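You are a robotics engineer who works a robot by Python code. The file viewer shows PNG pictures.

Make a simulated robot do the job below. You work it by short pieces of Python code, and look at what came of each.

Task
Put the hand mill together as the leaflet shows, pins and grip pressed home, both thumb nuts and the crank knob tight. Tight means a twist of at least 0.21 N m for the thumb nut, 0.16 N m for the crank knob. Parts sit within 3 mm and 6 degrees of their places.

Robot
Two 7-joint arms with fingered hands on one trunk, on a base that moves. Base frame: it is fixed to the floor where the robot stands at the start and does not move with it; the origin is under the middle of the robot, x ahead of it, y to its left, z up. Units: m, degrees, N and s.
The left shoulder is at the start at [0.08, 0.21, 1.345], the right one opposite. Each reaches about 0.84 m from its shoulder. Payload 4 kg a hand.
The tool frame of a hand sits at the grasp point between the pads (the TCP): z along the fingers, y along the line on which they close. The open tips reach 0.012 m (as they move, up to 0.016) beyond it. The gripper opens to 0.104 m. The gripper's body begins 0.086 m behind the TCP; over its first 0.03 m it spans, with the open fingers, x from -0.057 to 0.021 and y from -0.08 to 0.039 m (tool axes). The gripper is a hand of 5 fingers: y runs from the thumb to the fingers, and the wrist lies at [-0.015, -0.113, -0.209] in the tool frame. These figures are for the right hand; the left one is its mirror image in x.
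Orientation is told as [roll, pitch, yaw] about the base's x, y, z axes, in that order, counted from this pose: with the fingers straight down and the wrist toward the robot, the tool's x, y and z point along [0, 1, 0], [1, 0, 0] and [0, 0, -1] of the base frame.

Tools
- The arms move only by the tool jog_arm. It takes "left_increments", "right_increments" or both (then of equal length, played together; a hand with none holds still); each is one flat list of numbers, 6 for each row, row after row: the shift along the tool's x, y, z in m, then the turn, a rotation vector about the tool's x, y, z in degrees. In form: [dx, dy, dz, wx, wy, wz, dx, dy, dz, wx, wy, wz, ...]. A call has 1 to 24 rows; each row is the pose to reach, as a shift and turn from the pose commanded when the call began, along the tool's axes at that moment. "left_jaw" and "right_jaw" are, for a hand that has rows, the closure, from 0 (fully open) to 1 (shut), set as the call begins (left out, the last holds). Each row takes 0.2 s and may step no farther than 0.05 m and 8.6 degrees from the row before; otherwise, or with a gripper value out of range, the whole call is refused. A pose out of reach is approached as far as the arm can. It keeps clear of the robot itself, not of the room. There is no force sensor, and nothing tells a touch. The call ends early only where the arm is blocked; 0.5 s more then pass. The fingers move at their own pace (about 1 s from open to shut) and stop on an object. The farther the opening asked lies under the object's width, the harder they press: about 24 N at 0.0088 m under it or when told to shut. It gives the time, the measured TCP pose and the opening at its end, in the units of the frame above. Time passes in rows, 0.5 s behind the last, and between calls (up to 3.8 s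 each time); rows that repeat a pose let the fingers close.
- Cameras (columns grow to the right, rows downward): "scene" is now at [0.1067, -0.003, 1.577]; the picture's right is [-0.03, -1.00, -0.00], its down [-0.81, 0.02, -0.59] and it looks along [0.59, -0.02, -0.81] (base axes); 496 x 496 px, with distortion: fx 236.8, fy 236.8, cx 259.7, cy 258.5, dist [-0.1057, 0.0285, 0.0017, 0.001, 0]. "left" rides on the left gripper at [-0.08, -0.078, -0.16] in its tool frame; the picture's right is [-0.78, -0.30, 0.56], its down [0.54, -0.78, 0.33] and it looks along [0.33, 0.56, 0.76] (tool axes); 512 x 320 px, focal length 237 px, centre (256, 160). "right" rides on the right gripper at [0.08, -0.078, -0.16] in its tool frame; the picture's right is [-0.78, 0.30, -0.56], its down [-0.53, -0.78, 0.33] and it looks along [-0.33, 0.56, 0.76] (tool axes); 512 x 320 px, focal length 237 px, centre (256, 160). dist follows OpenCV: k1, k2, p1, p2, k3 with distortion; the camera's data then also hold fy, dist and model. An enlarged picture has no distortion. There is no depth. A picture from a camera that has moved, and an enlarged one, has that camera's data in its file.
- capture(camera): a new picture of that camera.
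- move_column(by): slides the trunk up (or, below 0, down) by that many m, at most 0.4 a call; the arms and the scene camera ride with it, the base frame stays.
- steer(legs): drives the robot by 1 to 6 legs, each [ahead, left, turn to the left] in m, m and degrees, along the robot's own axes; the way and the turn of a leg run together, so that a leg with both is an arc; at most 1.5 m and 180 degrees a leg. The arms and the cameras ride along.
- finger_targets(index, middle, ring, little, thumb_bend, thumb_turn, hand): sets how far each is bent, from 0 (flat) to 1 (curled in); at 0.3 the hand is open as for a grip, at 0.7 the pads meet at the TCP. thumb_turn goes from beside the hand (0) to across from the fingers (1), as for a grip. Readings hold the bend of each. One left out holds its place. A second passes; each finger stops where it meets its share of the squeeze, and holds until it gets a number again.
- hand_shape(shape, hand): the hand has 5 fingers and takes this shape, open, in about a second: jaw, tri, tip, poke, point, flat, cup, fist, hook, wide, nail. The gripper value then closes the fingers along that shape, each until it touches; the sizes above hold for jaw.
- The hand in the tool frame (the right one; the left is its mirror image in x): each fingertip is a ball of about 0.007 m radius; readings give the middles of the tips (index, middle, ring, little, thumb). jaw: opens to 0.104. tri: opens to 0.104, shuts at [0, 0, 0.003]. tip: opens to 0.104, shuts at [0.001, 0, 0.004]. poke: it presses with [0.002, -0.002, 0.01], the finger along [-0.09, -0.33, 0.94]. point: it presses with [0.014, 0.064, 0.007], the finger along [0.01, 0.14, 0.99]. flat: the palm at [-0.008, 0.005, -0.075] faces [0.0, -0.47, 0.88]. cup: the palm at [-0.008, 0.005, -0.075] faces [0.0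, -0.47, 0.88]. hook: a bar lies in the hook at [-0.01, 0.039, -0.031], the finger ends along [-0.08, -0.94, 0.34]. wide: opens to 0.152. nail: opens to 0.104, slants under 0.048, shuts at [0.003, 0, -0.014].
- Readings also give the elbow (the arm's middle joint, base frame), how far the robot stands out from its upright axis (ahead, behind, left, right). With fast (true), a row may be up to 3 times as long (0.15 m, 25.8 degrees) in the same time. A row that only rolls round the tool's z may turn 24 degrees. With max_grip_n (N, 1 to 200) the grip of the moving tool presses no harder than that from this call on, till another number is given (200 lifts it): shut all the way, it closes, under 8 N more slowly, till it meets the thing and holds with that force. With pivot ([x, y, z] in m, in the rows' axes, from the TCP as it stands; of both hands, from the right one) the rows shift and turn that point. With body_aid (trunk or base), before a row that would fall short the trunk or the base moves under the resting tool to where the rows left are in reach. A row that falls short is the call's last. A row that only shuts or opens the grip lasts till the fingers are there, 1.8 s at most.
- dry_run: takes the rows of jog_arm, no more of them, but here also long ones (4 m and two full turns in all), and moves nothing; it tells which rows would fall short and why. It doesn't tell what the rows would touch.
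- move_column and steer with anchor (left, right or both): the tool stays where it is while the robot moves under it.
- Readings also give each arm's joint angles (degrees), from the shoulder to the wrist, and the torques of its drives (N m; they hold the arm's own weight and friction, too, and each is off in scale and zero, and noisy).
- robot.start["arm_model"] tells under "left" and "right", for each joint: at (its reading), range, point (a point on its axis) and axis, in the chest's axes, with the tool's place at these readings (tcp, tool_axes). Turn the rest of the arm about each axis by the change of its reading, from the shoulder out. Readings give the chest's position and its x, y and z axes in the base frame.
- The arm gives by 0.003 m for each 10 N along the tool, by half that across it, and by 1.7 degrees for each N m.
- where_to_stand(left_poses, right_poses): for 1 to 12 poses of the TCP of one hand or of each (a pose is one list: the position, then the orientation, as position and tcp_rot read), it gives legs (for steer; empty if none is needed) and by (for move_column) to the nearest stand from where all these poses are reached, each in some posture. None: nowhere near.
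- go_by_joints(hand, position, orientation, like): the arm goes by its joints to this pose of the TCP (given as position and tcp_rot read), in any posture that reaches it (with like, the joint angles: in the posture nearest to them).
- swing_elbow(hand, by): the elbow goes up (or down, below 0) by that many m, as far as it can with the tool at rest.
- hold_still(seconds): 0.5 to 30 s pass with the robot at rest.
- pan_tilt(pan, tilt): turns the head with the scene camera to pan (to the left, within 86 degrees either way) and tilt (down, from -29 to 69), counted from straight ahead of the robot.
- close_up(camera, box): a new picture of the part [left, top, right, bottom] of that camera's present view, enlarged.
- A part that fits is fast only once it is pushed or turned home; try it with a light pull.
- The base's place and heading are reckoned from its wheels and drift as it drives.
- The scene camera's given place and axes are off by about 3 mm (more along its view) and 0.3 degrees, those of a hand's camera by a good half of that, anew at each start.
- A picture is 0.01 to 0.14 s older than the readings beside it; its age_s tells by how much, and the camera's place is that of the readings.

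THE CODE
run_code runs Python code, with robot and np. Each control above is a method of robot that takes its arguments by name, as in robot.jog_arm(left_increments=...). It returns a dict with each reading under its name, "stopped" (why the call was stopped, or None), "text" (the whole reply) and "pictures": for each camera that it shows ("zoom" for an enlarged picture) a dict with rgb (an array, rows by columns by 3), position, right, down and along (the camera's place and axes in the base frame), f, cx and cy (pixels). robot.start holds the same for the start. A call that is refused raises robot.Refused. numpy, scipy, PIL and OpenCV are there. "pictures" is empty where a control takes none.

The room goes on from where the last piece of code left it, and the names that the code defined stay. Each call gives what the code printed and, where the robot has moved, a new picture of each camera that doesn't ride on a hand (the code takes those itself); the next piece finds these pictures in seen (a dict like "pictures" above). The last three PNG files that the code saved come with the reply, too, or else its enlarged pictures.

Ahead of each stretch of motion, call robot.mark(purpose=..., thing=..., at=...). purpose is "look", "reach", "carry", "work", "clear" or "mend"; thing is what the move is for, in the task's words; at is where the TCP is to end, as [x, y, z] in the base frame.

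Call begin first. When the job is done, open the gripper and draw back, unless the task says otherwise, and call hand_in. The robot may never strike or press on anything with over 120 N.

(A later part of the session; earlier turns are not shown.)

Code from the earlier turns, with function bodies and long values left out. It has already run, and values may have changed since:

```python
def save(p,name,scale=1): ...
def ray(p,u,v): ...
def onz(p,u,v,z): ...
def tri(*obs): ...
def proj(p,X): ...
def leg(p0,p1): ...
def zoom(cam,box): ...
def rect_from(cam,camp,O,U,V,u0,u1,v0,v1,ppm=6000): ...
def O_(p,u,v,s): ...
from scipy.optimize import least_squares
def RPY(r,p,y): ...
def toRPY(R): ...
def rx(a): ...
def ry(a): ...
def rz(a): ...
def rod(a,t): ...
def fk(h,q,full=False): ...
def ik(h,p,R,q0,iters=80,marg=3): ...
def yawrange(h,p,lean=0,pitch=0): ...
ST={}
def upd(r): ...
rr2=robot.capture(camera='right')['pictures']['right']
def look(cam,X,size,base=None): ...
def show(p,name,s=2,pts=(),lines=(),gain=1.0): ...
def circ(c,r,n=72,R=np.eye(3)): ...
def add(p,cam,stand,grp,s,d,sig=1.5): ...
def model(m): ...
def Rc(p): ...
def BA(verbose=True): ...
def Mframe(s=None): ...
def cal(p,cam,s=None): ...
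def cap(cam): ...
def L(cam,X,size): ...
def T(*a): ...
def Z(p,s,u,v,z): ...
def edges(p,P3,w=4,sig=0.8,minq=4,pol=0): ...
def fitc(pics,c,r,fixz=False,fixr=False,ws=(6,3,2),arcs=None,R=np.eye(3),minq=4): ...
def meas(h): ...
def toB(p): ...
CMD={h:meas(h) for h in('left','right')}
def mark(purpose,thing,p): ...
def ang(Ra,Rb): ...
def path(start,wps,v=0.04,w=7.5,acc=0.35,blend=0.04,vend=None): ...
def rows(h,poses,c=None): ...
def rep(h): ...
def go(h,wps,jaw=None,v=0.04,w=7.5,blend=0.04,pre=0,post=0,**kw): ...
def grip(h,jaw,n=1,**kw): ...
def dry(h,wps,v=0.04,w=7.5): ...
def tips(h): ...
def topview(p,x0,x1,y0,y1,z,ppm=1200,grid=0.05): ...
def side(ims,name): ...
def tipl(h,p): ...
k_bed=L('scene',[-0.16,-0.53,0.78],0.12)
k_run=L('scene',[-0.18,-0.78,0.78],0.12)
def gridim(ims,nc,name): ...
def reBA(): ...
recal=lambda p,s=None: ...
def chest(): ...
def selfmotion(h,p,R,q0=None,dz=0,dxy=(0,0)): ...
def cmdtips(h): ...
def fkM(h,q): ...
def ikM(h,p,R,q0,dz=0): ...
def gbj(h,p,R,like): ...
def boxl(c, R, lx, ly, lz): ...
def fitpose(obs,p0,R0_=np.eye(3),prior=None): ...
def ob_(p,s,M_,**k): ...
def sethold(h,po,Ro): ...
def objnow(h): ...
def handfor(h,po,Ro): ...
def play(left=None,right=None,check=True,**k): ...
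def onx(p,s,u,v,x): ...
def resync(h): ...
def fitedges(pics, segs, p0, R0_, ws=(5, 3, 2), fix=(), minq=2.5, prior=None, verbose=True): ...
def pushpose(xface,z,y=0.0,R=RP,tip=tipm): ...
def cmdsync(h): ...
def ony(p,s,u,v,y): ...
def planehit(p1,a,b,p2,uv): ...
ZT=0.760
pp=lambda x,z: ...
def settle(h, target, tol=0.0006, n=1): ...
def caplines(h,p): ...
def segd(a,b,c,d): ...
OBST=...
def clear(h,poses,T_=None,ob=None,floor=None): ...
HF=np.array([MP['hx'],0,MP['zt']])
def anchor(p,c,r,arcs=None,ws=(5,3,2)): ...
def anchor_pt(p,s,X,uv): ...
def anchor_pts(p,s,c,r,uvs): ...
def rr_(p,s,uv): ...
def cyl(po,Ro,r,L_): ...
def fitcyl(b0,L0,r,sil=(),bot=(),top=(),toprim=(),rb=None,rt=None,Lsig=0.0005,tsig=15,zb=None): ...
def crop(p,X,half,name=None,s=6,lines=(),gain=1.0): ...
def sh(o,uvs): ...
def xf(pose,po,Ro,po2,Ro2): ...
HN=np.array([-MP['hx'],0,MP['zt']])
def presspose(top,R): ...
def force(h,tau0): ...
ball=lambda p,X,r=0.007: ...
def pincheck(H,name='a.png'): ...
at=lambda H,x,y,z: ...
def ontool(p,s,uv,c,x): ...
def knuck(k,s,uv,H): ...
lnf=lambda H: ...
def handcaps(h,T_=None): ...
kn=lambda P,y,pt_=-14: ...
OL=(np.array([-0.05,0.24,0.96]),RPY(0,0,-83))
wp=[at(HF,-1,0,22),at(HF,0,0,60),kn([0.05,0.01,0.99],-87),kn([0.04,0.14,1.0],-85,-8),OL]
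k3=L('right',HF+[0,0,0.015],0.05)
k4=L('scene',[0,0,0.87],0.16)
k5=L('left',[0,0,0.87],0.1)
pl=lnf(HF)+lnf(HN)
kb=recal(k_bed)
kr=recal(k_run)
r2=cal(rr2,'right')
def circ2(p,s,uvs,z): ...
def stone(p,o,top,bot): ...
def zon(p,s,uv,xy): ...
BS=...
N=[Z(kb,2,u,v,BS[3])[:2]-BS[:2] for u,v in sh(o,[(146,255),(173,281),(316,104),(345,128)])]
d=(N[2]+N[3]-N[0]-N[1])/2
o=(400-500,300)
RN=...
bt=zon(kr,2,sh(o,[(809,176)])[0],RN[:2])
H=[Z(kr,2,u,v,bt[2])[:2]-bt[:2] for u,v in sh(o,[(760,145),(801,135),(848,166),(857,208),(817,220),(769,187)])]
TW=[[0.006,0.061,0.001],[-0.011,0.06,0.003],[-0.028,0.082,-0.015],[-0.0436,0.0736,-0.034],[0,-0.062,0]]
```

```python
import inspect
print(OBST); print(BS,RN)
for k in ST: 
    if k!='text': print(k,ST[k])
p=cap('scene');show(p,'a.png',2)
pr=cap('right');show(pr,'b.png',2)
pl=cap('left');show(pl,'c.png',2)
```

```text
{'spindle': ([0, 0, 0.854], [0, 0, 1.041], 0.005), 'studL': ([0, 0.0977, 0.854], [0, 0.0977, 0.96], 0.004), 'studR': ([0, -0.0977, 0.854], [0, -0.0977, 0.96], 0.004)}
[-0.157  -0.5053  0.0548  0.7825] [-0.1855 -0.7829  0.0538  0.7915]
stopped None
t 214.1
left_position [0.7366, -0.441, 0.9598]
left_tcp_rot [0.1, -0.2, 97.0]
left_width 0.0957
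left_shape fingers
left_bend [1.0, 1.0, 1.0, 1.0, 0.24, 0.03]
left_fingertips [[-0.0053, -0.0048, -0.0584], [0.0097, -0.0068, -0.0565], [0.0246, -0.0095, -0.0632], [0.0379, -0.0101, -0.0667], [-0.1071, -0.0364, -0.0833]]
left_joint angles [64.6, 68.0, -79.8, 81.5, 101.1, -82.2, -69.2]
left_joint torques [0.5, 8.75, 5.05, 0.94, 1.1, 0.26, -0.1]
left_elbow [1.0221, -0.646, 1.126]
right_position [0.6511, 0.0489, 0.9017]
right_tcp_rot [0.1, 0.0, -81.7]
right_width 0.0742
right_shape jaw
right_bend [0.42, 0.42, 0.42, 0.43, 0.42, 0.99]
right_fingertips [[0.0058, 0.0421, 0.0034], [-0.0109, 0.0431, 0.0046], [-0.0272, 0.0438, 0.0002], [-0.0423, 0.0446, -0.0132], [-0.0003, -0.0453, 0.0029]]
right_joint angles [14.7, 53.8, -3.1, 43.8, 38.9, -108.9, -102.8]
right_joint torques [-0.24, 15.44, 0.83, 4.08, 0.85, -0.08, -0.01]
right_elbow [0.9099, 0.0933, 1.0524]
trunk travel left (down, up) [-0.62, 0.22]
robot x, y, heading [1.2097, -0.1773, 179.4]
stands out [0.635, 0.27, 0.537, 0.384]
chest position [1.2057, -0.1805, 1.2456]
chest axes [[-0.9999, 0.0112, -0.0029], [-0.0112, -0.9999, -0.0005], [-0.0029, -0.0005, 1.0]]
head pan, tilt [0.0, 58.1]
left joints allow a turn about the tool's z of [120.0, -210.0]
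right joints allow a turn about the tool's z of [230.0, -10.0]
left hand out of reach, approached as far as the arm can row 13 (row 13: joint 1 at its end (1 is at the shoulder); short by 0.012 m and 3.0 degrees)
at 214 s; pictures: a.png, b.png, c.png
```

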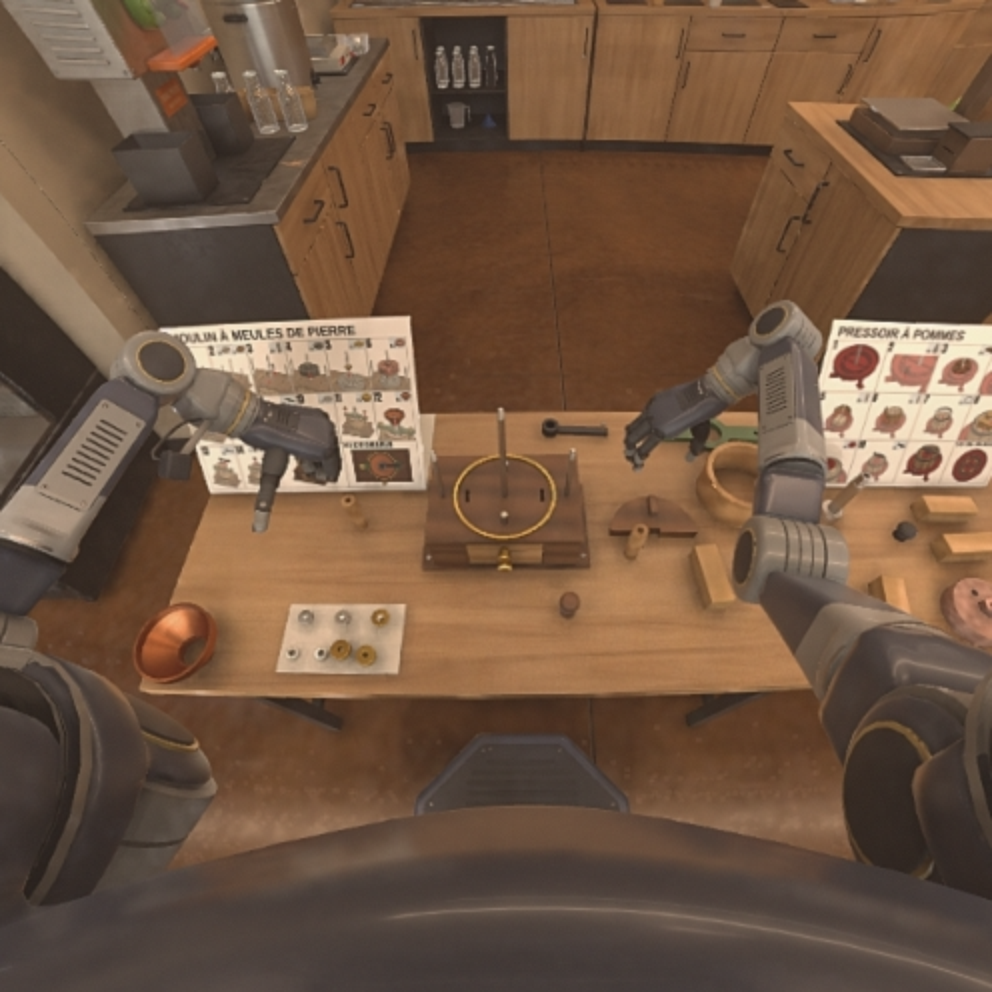

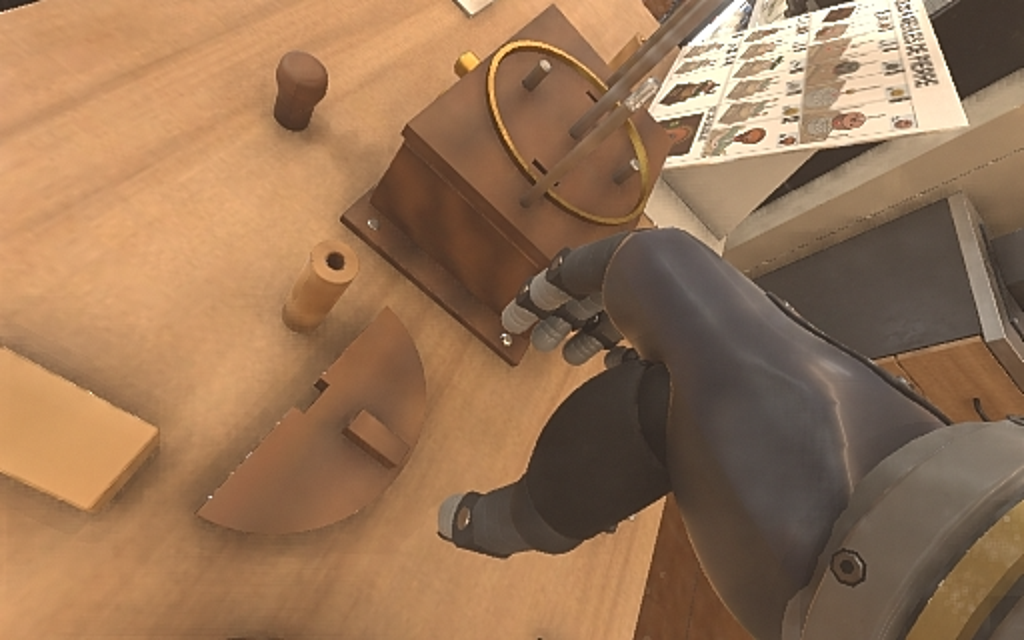

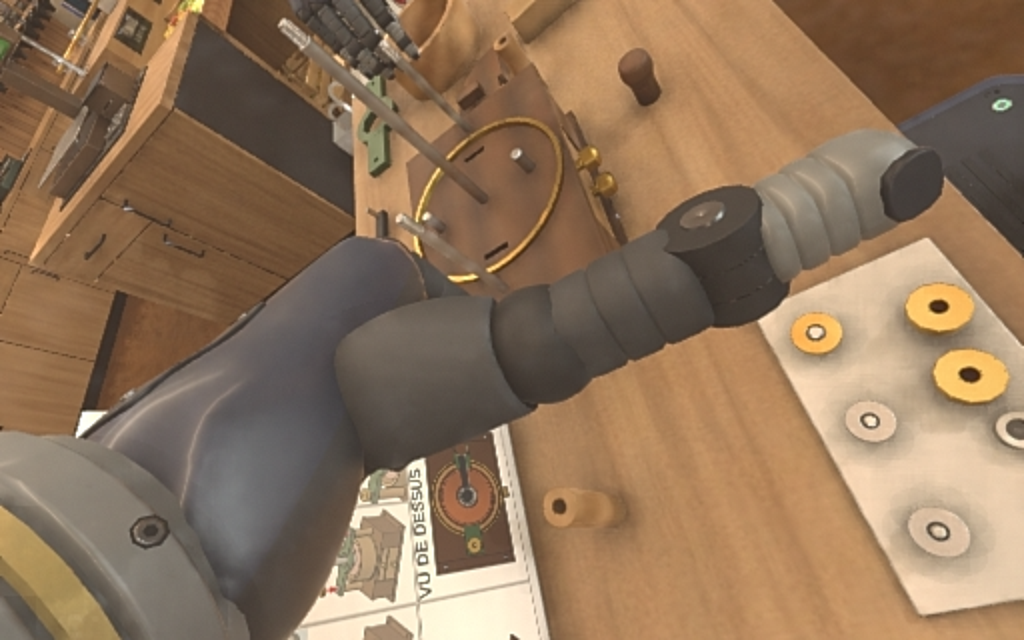

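```python
g=globals()
TH=27
Rpick=rz(27)@RPY(TH,0,0);Rfin=rz(27+55.2)@RPY(TH,0,0)
pB=np.array([BS[0],BS[1],ZT+0.0165])
w1=[(np.array([-0.06,-0.38,0.93]),rz(62)@RPY(14,0,0)),(pB+[0,0,0.075],Rpick),(pB,Rpick)]
dry('right',w1)
w2=w1+[(pB+[0,0,0.12],Rpick),(np.array([-0.06,-0.22,1.08]),rz(60)@RPY(TH,0,0)),(np.array([0,0,1.08]),Rfin)]
dry('right',w2)
dry('right',w2+[(np.array([0,0,0.8538+0.0165]),Rfin)])
poses=[(np.array([0,0,z]),Rfin) for z in np.arange(0.870,1.07,0.01)]
print(clear('right',poses,TW,floor=0.8538))
```

```text
15 rows: every row is in reach
right fingertips at the last pose, as now bent (base frame): [[0.807, 0.279, 0.776], [0.801, 0.293, 0.768], [0.792, 0.307, 0.764], [0.784, 0.324, 0.769], [0.883, 0.324, 0.774]]
33 rows: every row is in reach
right fingertips at the last pose, as now bent (base frame): [[0.688, -0.244, 1.08], [0.673, -0.242, 1.072], [0.656, -0.24, 1.068], [0.637, -0.238, 1.073], [0.694, -0.156, 1.078]]
38 rows: every row is in reach
right fingertips at the last pose, as now bent (base frame): [[0.688, -0.244, 0.87], [0.673, -0.242, 0.862], [0.657, -0.241, 0.859], [0.638, -0.238, 0.863], [0.694, -0.156, 0.868]]
{'spindle': (0.0146, 'palm', 9), 'studL': (0.0248, 'f0', 8), 'studR': (0.0168, 'thumb', 0), 'floor': (0.0007, 'f1', 0)}
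at 214 s; pictures: scene
```

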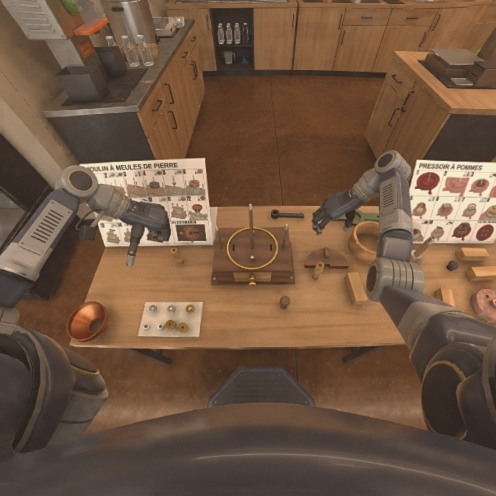

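```python
mark('reach','bed stone',pB)
upd(robot.hand_shape(shape='wide',hand='right'))
go('right',[w1[0],(pB+[0,0,0.06],Rpick)],jaw=0.0)
print(ST['right_fingertips'],ST['right_bend'],ST['right_joint angles'])
pr=cap('right');show(pr,'b.png',2,lines=[circ([BS[0],BS[1],BS[3]],0.054),circ([BS[0],BS[1],0.7948],0.015),circ([BS[0],BS[1],0.7948],0.0058)],pts=tips('right'))
```

```text
R [-0.1573 -0.5048  0.8379] [27.   0.1 27.2] err mm [-0.3  0.5  1.4] deg [-0.   0.1  0.2] w 0.1513 elb [-0.37 -0.4   1.01]
[[0.0057, 0.0818, -0.0137], [-0.011, 0.0833, -0.0129], [-0.0272, 0.084, -0.0165], [-0.0453, 0.0751, -0.0347], [-0.0001, -0.0842, -0.0147]] [0.14, 0.16, 0.13, 0.02, 0.0, 1.0] [64.5, 41.4, -9.6, 47.6, 47.5, -107.1, -70.1]
at 218 s; pictures: scene, b.png
```

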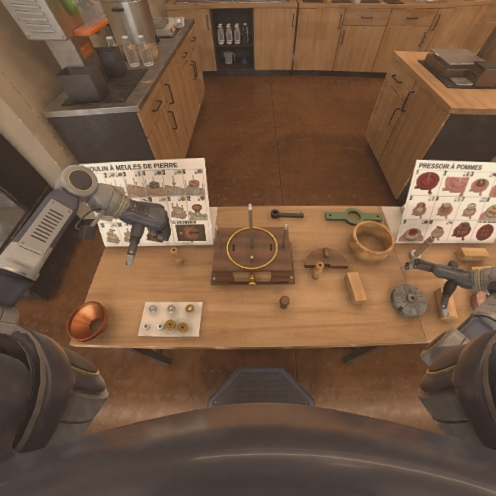

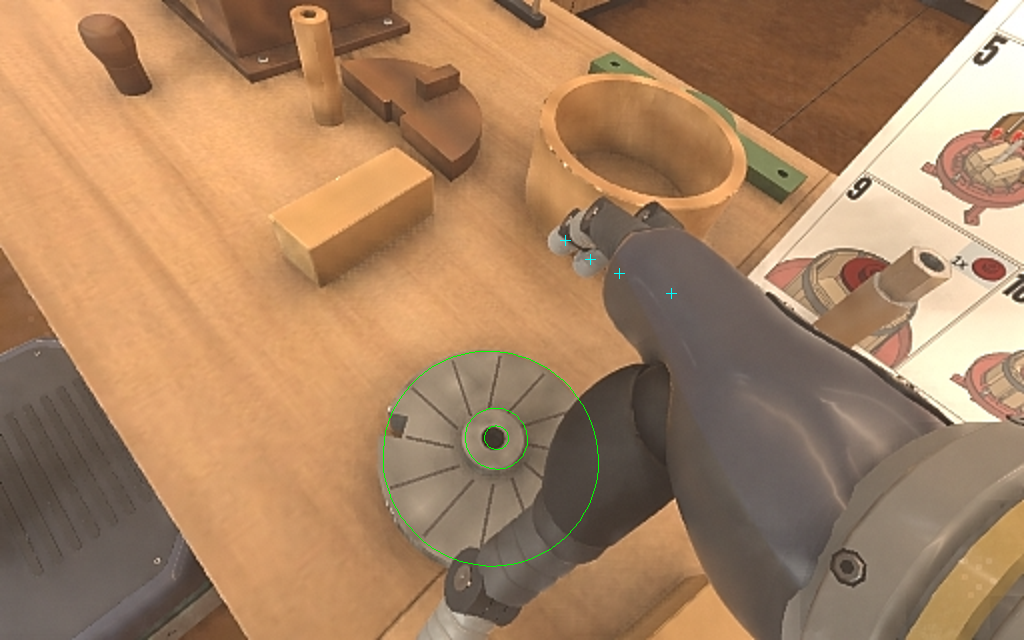

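```python
kz=L('right',[BS[0],BS[1],0.785],0.15);ks=L('scene',[BS[0],BS[1],0.785],0.2)
ln_=[circ([BS[0],BS[1],BS[3]],0.054),circ([BS[0],BS[1],0.7948],0.015),circ([BS[0],BS[1],0.7948],0.0058)]
show(kz,'a.png',2,lines=ln_);show(ks,'b.png',2,lines=ln_)
for pics in([kz],[ks],[kz,ks]):
    print(fitc(pics,[BS[0],BS[1],0.7948],0.0058,fixz=len(pics)==1),fitc(pics,[BS[0],BS[1],0.7948],0.015,fixz=len(pics)==1))
topview(ks,-0.28,-0.05,-0.68,-0.42,0.7825,3000,0.02).save('c.png')
k_ring2=L('right',[0.06,-0.42,0.80],0.25);k_slv2=L('right',[0.025,-0.60,0.86],0.15)
k_ring3=L('scene',[0.06,-0.42,0.80],0.25);k_br3=L('scene',[0.21,-0.40,0.77],0.28);k_cr3=L('scene',[0.22,-0.14,0.77],0.2)
```

```text
(array([-0.1584, -0.5044,  0.7948,  0.0057]), 0.02, 121) (array([-0.1586, -0.5045,  0.7948,  0.0148]), 0.25, 121)
(array([-0.1568, -0.5054,  0.7948,  0.0056]), 0.01, 121) (array([-0.157 , -0.5051,  0.7948,  0.0148]), 0.23, 121)
(array([-0.1581, -0.5045,  0.796 ,  0.0056]), 0.5, 242) (array([-0.1581, -0.5047,  0.7952,  0.0147]), 0.47, 234)
at 218 s; pictures: a.png, b.png, c.png
```

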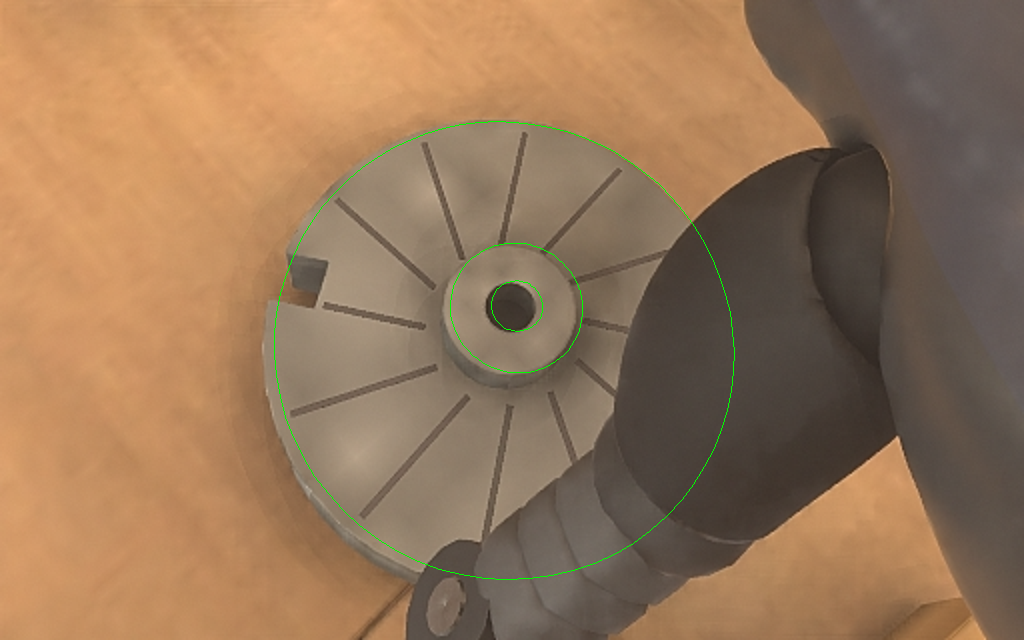

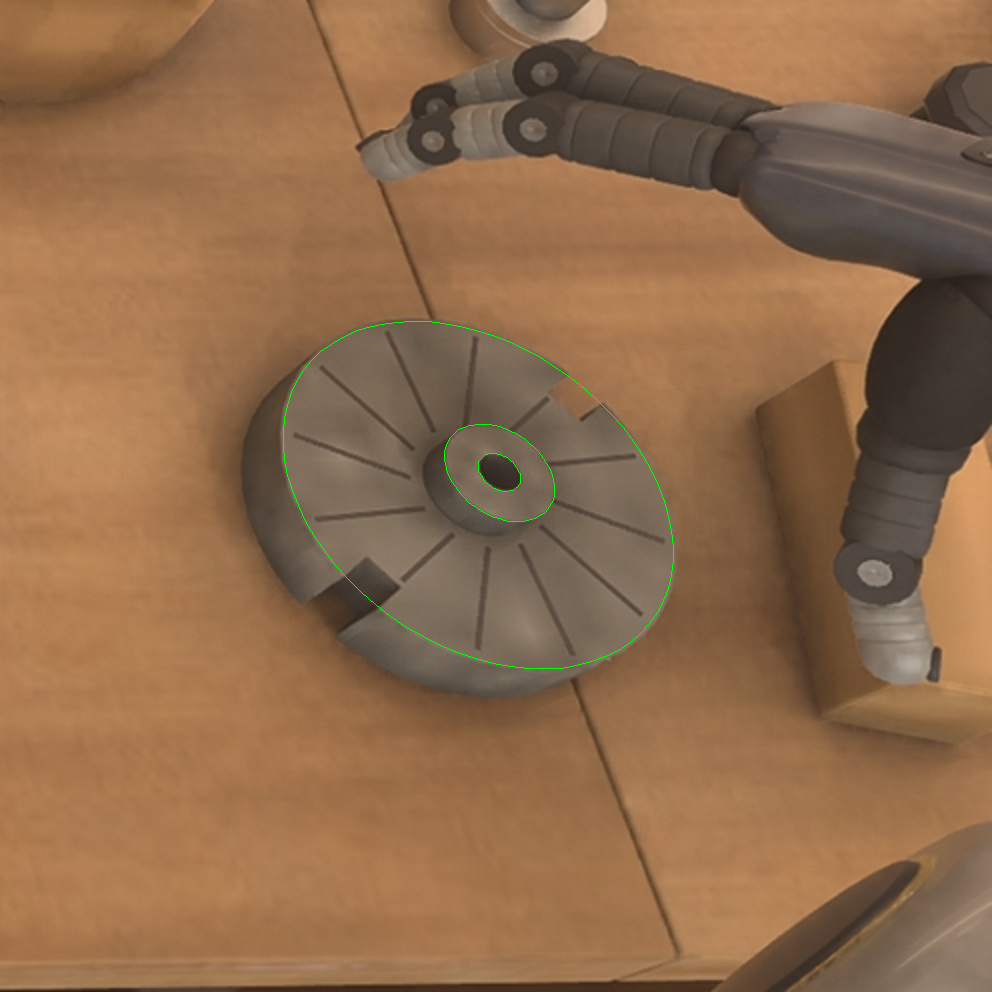

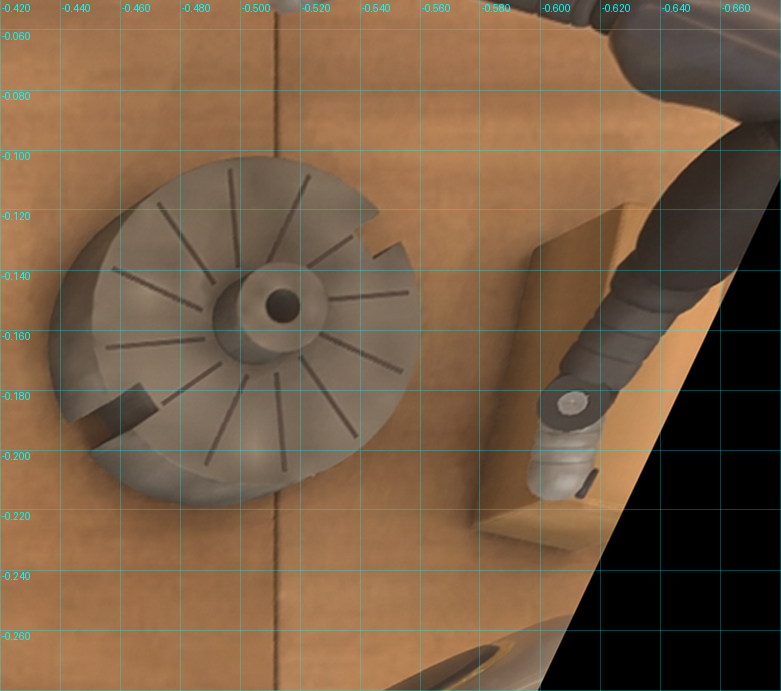

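```python
pB=np.array([-0.1575,-0.505,0.7765])
go('right',[(pB,Rpick)],v=0.025)
r=upd(robot.finger_targets(hand='right',index=0.55,middle=0.55,thumb_bend=0.55))
print(r['text'][:300]);print(ST['right_fingertips'],ST['right_bend'],ST['right_width']);rep('right');print(tips('right'))
pr=cap('right');show(pr,'a.png',2,pts=tips('right'))
ks=L('scene',[BS[0],BS[1],0.785],0.2);show(ks,'b.png',2,lines=ln_)
```

```text
R [-0.1562 -0.5057  0.7778] [27.1  0.1 27.2] err mm [ 1.3 -0.7  1.3] deg [0.  0.1 0.2] w 0.1513 elb [-0.37 -0.4   1.01]
t: 220.9
left_position: [0.7365, -0.4406, 0.9592]
left_tcp_rot: [0.1, -0.1, 97.0]
left_width: 0.0957
left_shape: fingers
left_bend: [1.0, 1.0, 1.0, 1.0, 0.24, 0.03]
left_fingertips: [[-0.0053, -0.0048, -0.0584], [0.0097, -0.0068, -0.0565], [0.0246, -0.0095, -0.0632], [0.0379, -0.0101, -0.0667], [-0.
[[0.0097, 0.0631, -0.0016], [-0.0119, 0.0645, -0.001], [-0.0272, 0.084, -0.0165], [-0.0451, 0.0763, -0.0346], [-0.02, -0.0528, -0.0002]] [0.3, 0.28, 0.13, 0.01, 0.0, 1.0] 0.1039
R [-0.1577 -0.5054  0.7784] [27.  -0.1 27. ] err mm [-0.2 -0.4  1.9] deg [ 0.  -0.1  0. ] w 0.1039 elb [-0.37 -0.4   1.01]
[[-0.1051 -0.4697  0.7843]
 [-0.0952 -0.4859  0.774 ]
 [-0.0685 -0.4955  0.7809]
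 [-0.0644 -0.5205  0.7889]
 [-0.1966 -0.5453  0.7694]]
at 221 s; pictures: scene, a.png, b.png
```

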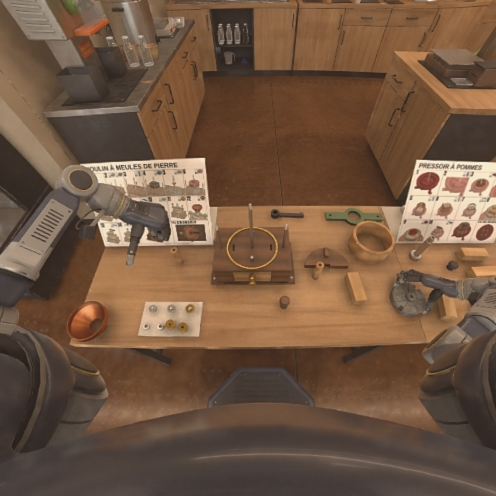

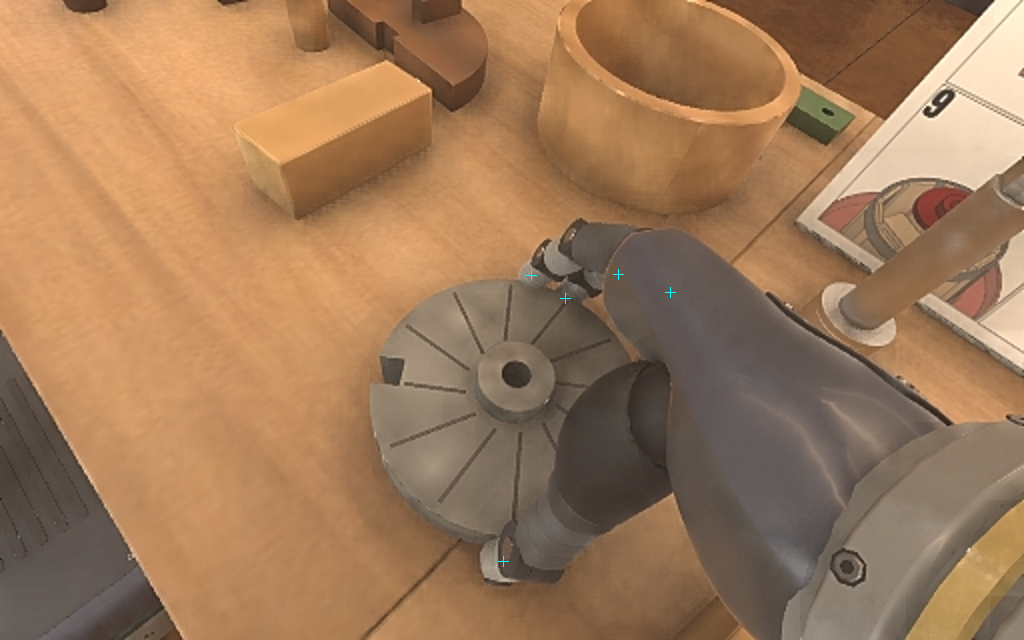

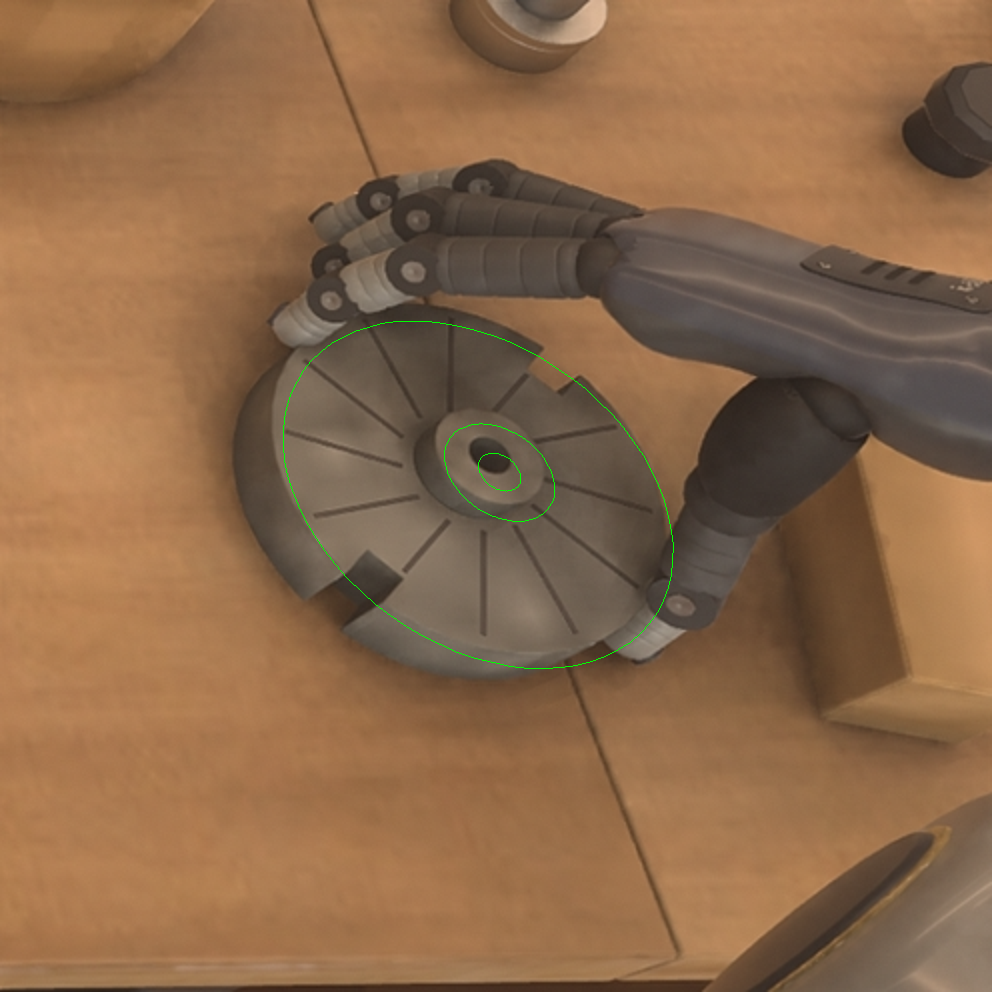

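```python
mark('carry','bed stone',[0,0,0.87])
go('right',[(pB+[0,0,0.04],Rpick)],v=0.02)
print(ST['right_fingertips'],ST['right_bend'],ST['right_width'])
c0=np.array([-0.154,-0.5025,0.8348])
kz=L('right',c0,0.15);ks=L('scene',c0-[0,0,0.01],0.2)
lnS=lambda c,R=np.eye(3):[circ(c-R[:,2]*0.0123,0.054,60,R),circ(c-R[:,2]*0.0348,0.054,60,R),circ(c,0.0148,60,R),circ(c,0.0057,60,R)]
show(kz,'a.png',2,lines=lnS(c0));show(ks,'b.png',2,lines=lnS(c0))
```

```text
R [-0.1585 -0.5069  0.8175] [26.9  0.1 27.1] err mm [-1.  -1.9  1. ] deg [-0.1  0.   0.1] w 0.0795 elb [-0.37 -0.4   1.01]
[[0.0074, 0.0487, 0.0012], [-0.0119, 0.0537, 0.0007], [-0.0272, 0.084, -0.0165], [-0.0445, 0.0747, -0.0332], [-0.0229, -0.0407, 0.0005]] [0.39, 0.35, 0.13, 0.05, 0.34, 1.0] 0.0795
at 222 s; pictures: scene, a.png, b.png
```

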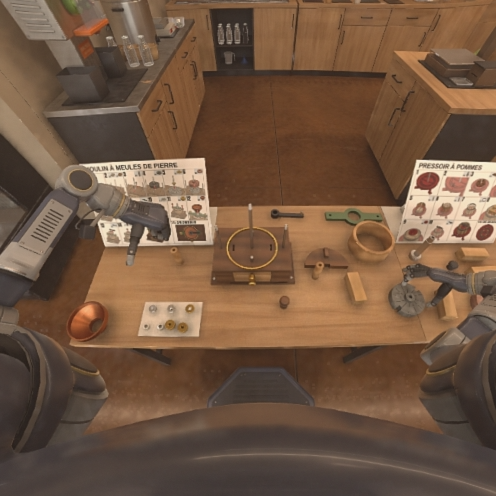

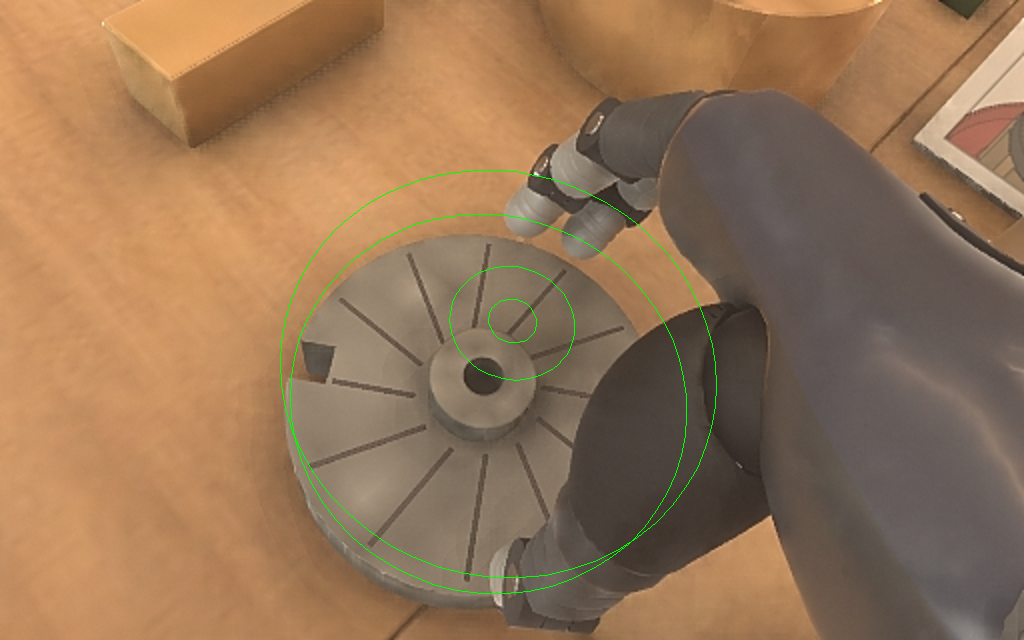

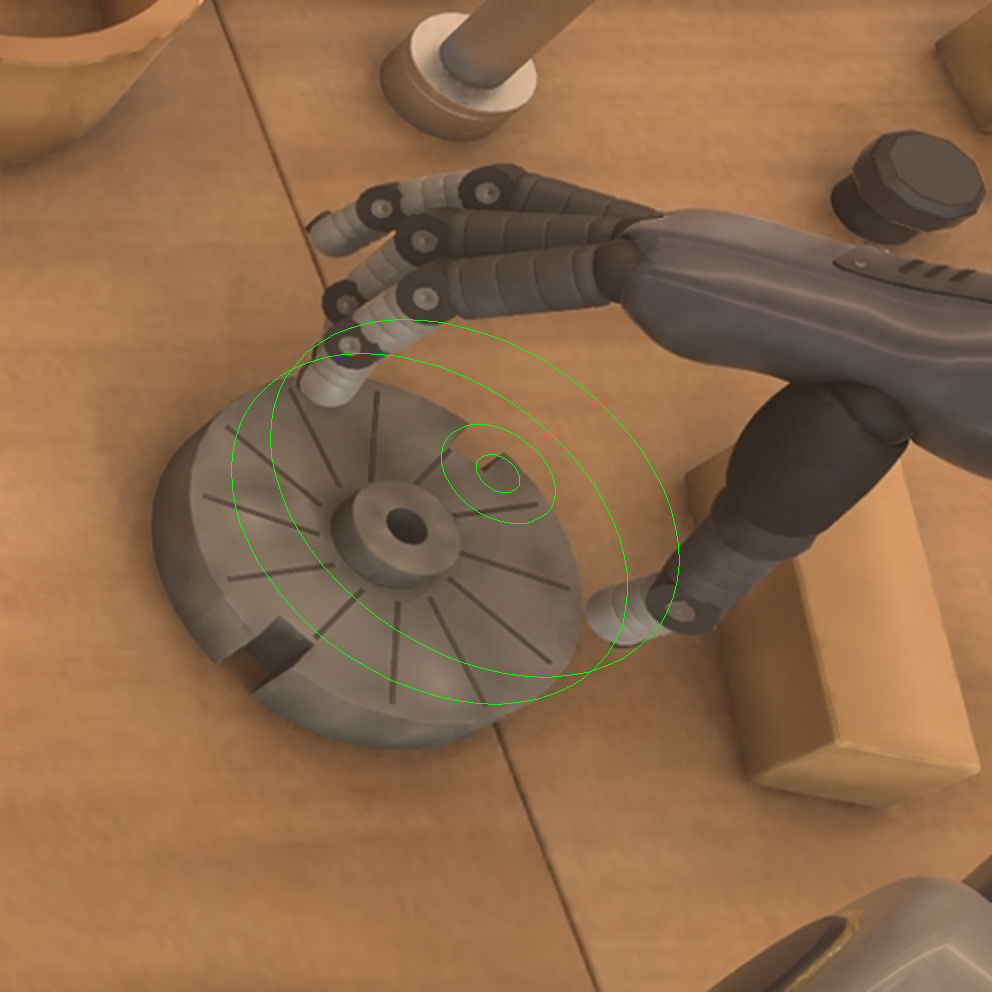

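```python
print(fitc([kz],[-0.155,-0.5035,0.7948],0.0057,fixz=True,ws=(14,8,4,2)),fitc([ks],[-0.154,-0.5035,0.7948],0.0057,fixz=True,ws=(14,8,4,2)))
print(Z(kz,2,483,376,0.7948),Z(ks,2,405,525,0.7948))
topview(ks,-0.23,-0.08,-0.58,-0.43,0.7825,6000,0.01).save('a.png')
TW2=[[0.006,0.061,0.001],[-0.011,0.061,0.002],[-0.028,0.056,0.0],[-0.043,0.054,-0.018],[0,-0.061,0.001]]
for th in(20,22,24,26):
    Rf=rz(82)@RPY(th,0,0);poses=[(np.array([-0.002,0,z]),Rf) for z in np.arange(0.8538+0.0155,1.07,0.01)]
    print(th,clear('right',poses,TW2,floor=0.8538),np.round((np.array(TW2)@Rf.T)[:,2]*1000+15.5,1))
```

```text
(array([-0.1541, -0.4987,  0.7948,  0.0057]), 0.01, 121) (array([-0.1531, -0.4999,  0.7948,  0.0057]), 0.01, 121)
[-0.1542 -0.4988  0.7948] [-0.1528 -0.4995  0.7948]
20 {'spindle': (0.0031, 'palm', 8), 'studL': (0.0247, 'f0', 9), 'studR': (0.0184, 'thumb', 7), 'floor': (-0.0019, 'f2', 0)} [16.6  9.9  5.9 17.7 14.6]
22 {'spindle': (0.0059, 'palm', 8), 'studL': (0.0247, 'f0', 9), 'studR': (0.0182, 'thumb', 7), 'floor': (-0.0028, 'f2', 0)} [16.8  9.5  5.  16.1 14.6]
24 {'spindle': (0.0086, 'palm', 8), 'studL': (0.0247, 'f0', 9), 'studR': (0.018, 'thumb', 0), 'floor': (-0.0037, 'f2', 0)} [17.   9.2  4.1 14.5 14.6]
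26 {'spindle': (0.0113, 'palm', 8), 'studL': (0.0247, 'f0', 8), 'studR': (0.0179, 'thumb', 0), 'floor': (-0.0046, 'f2', 0)} [17.2  8.9  3.2 12.8 14.6]
at 222 s; pictures: a.png
```

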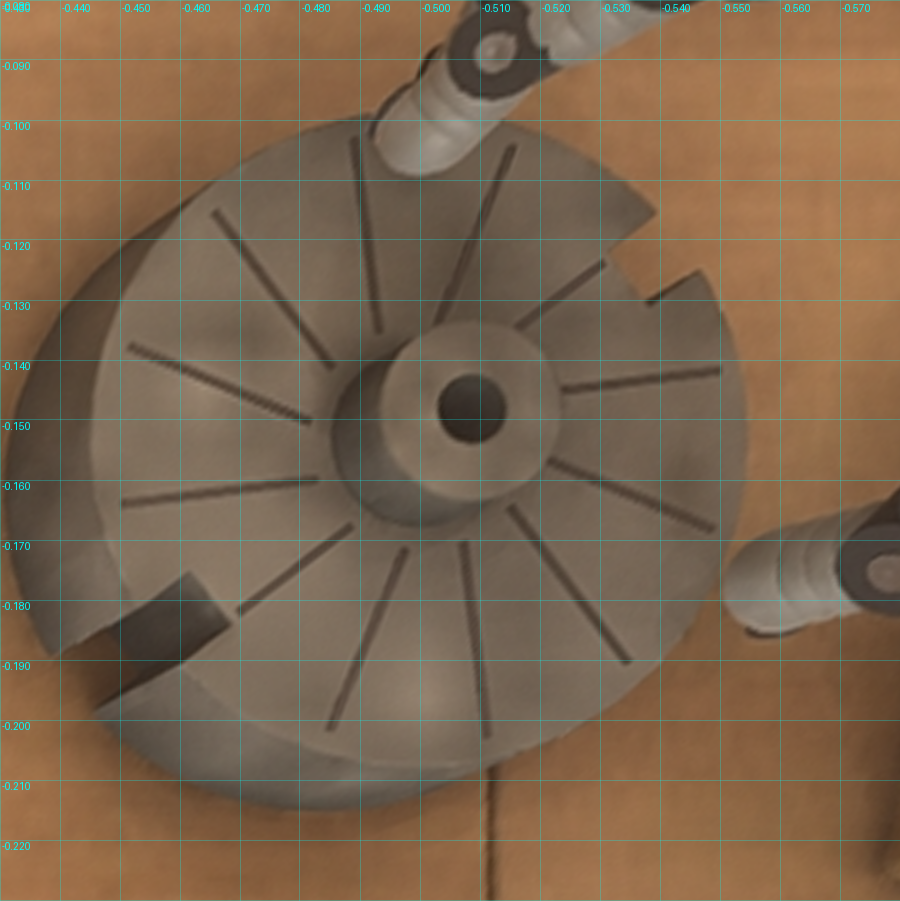

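```python
TH=23;Rpick=rz(30)@RPY(TH,0,0);pB=np.array([-0.1545,-0.4975,0.7747])
mark('mend','bed stone',pB)
upd(robot.hand_shape(shape='wide',hand='right'))
go('right',[(pB+[0,0,0.015],Rpick),(pB,Rpick)],v=0.025,jaw=0.08,blend=0.01,max_grip_n=200)
print(np.round(tips('right'),4))
grip('right',0.385)
print(ST['right_fingertips'],ST['right_bend'],ST['right_width']);print(np.round(tips('right'),4))
tauS=np.array(ST['right_joint torques'])
kz=L('right',[-0.153,-0.5,0.78],0.17);show(kz,'a.png',2,pts=tips('right'))
ks=L('scene',[-0.153,-0.5,0.785],0.2);show(ks,'b.png',2,lines=lnS(np.array([-0.1529,-0.4998,0.7948])))
```

```text
R [-0.1558 -0.4967  0.7749] [23.3  0.  30.1] err mm [-1.3  0.8  0.2] deg [0.3 0.2 0.1] w 0.1402 elb [-0.37 -0.39  1.  ]
[[-0.0913 -0.4572  0.7855]
 [-0.0836 -0.4697  0.7784]
 [-0.0743 -0.4836  0.7751]
 [-0.0661 -0.5062  0.7881]
 [-0.2208 -0.5381  0.7822]]
R [-0.1538 -0.4981  0.7773] [23.  -0.4 30.2] err mm [ 0.7 -0.6  2.6] deg [ 0.2 -0.3  0.2] w 0.1086 elb [-0.37 -0.39  1.  ]
[[0.0056, 0.0603, 0.0022], [-0.0107, 0.0584, 0.0044], [-0.027, 0.0566, -0.0004], [-0.043, 0.0532, -0.0175], [-0.0002, -0.061, 0.0003]] [0.3, 0.31, 0.33, 0.36, 0.38, 0.97] 0.1086
[[-0.1047 -0.4625  0.7779]
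 [-0.0992 -0.4757  0.7695]
 [-0.0922 -0.4912  0.7675]
 [-0.0845 -0.5114  0.777 ]
 [-0.2065 -0.5289  0.7765]]
at 226 s; pictures: scene, a.png, b.png
```

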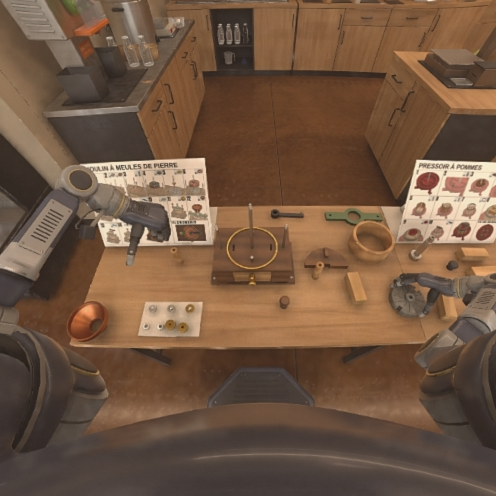

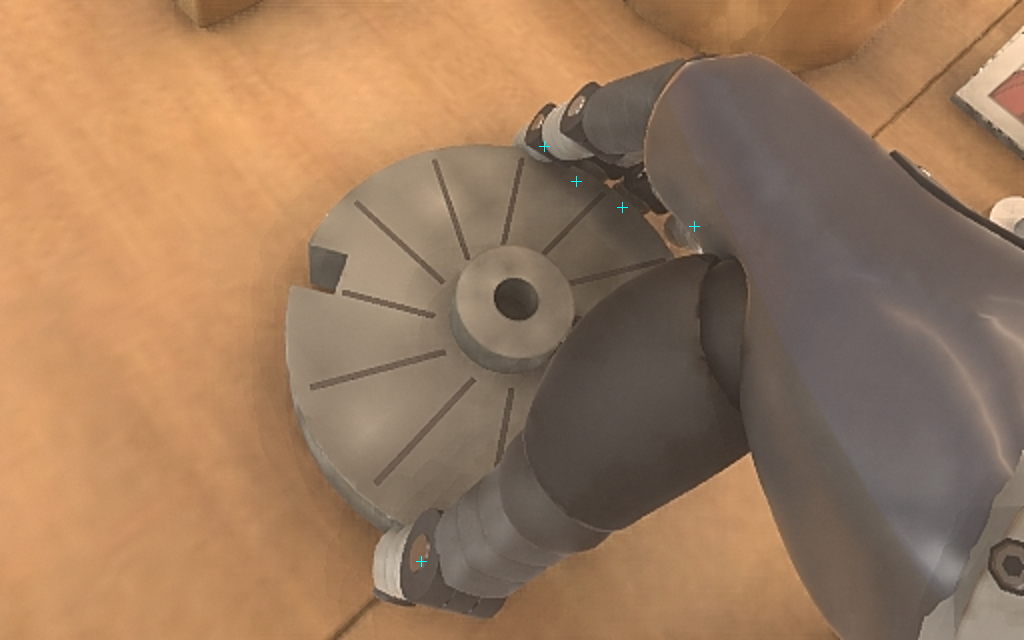

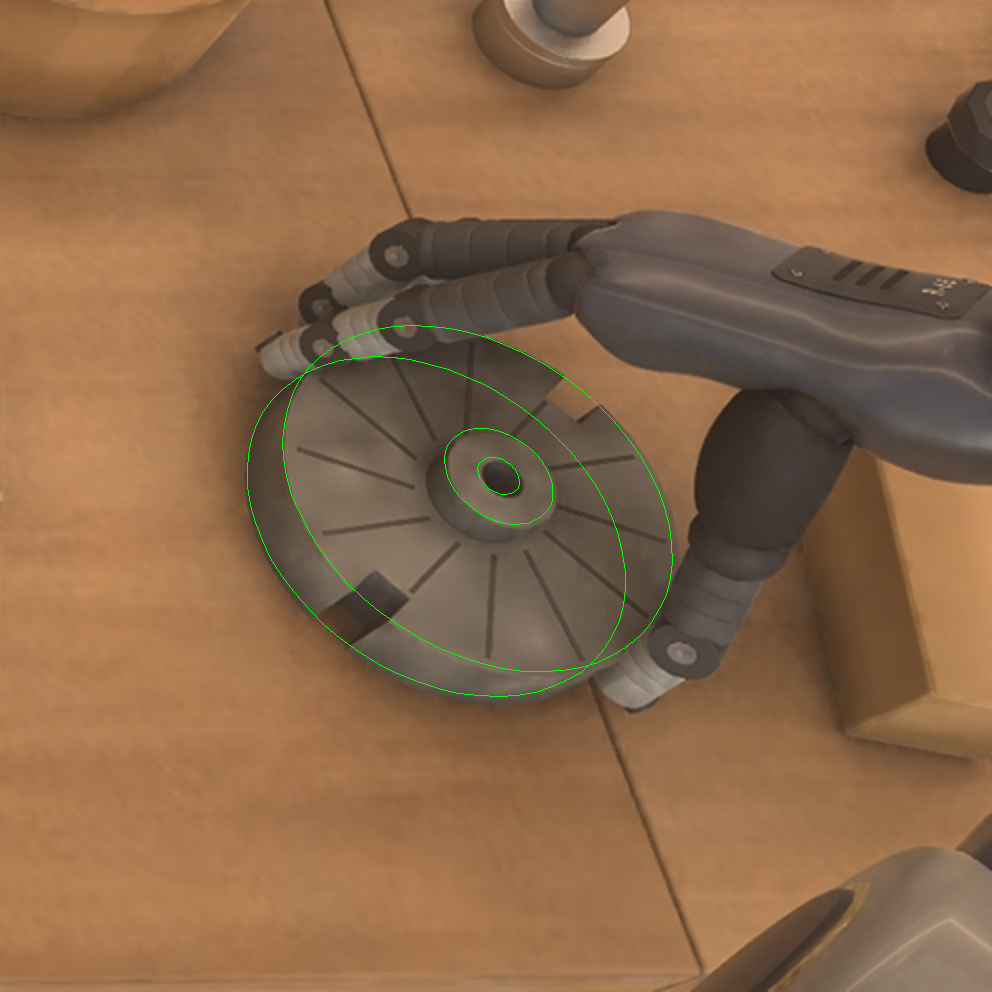

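```python
mark('carry','bed stone',[0,0,0.87])
go('right',[(pB+[0,0,0.04],Rpick)],v=0.02)
print(ST['right_fingertips'],ST['right_bend'],ST['right_width'],np.array(ST['right_joint torques'])-tauS)
c0=np.array([-0.1535,-0.5,0.8335])
kz=L('right',c0,0.15);ks=L('scene',c0-[0,0,0.01],0.2)
show(kz,'a.png',2,lines=lnS(c0));show(ks,'b.png',2,lines=lnS(c0))
```

```text
R [-0.1535 -0.4957  0.8144] [23.3  0.  30.2] err mm [ 1.   1.8 -0.3] deg [0.3 0.2 0.2] w 0.098 elb [-0.37 -0.38  1.  ]
[[0.0055, 0.0616, 0.0024], [-0.011, 0.059, 0.0036], [-0.0278, 0.0557, -0.0005], [-0.0426, 0.0522, -0.0165], [0.0014, -0.0604, 0.0016]] [0.28, 0.3, 0.34, 0.36, 0.36, 0.97] 0.098 [-0.34  4.63  0.72  2.06  1.72 -0.33  0.06]
at 228 s; pictures: scene, a.png, b.png
```

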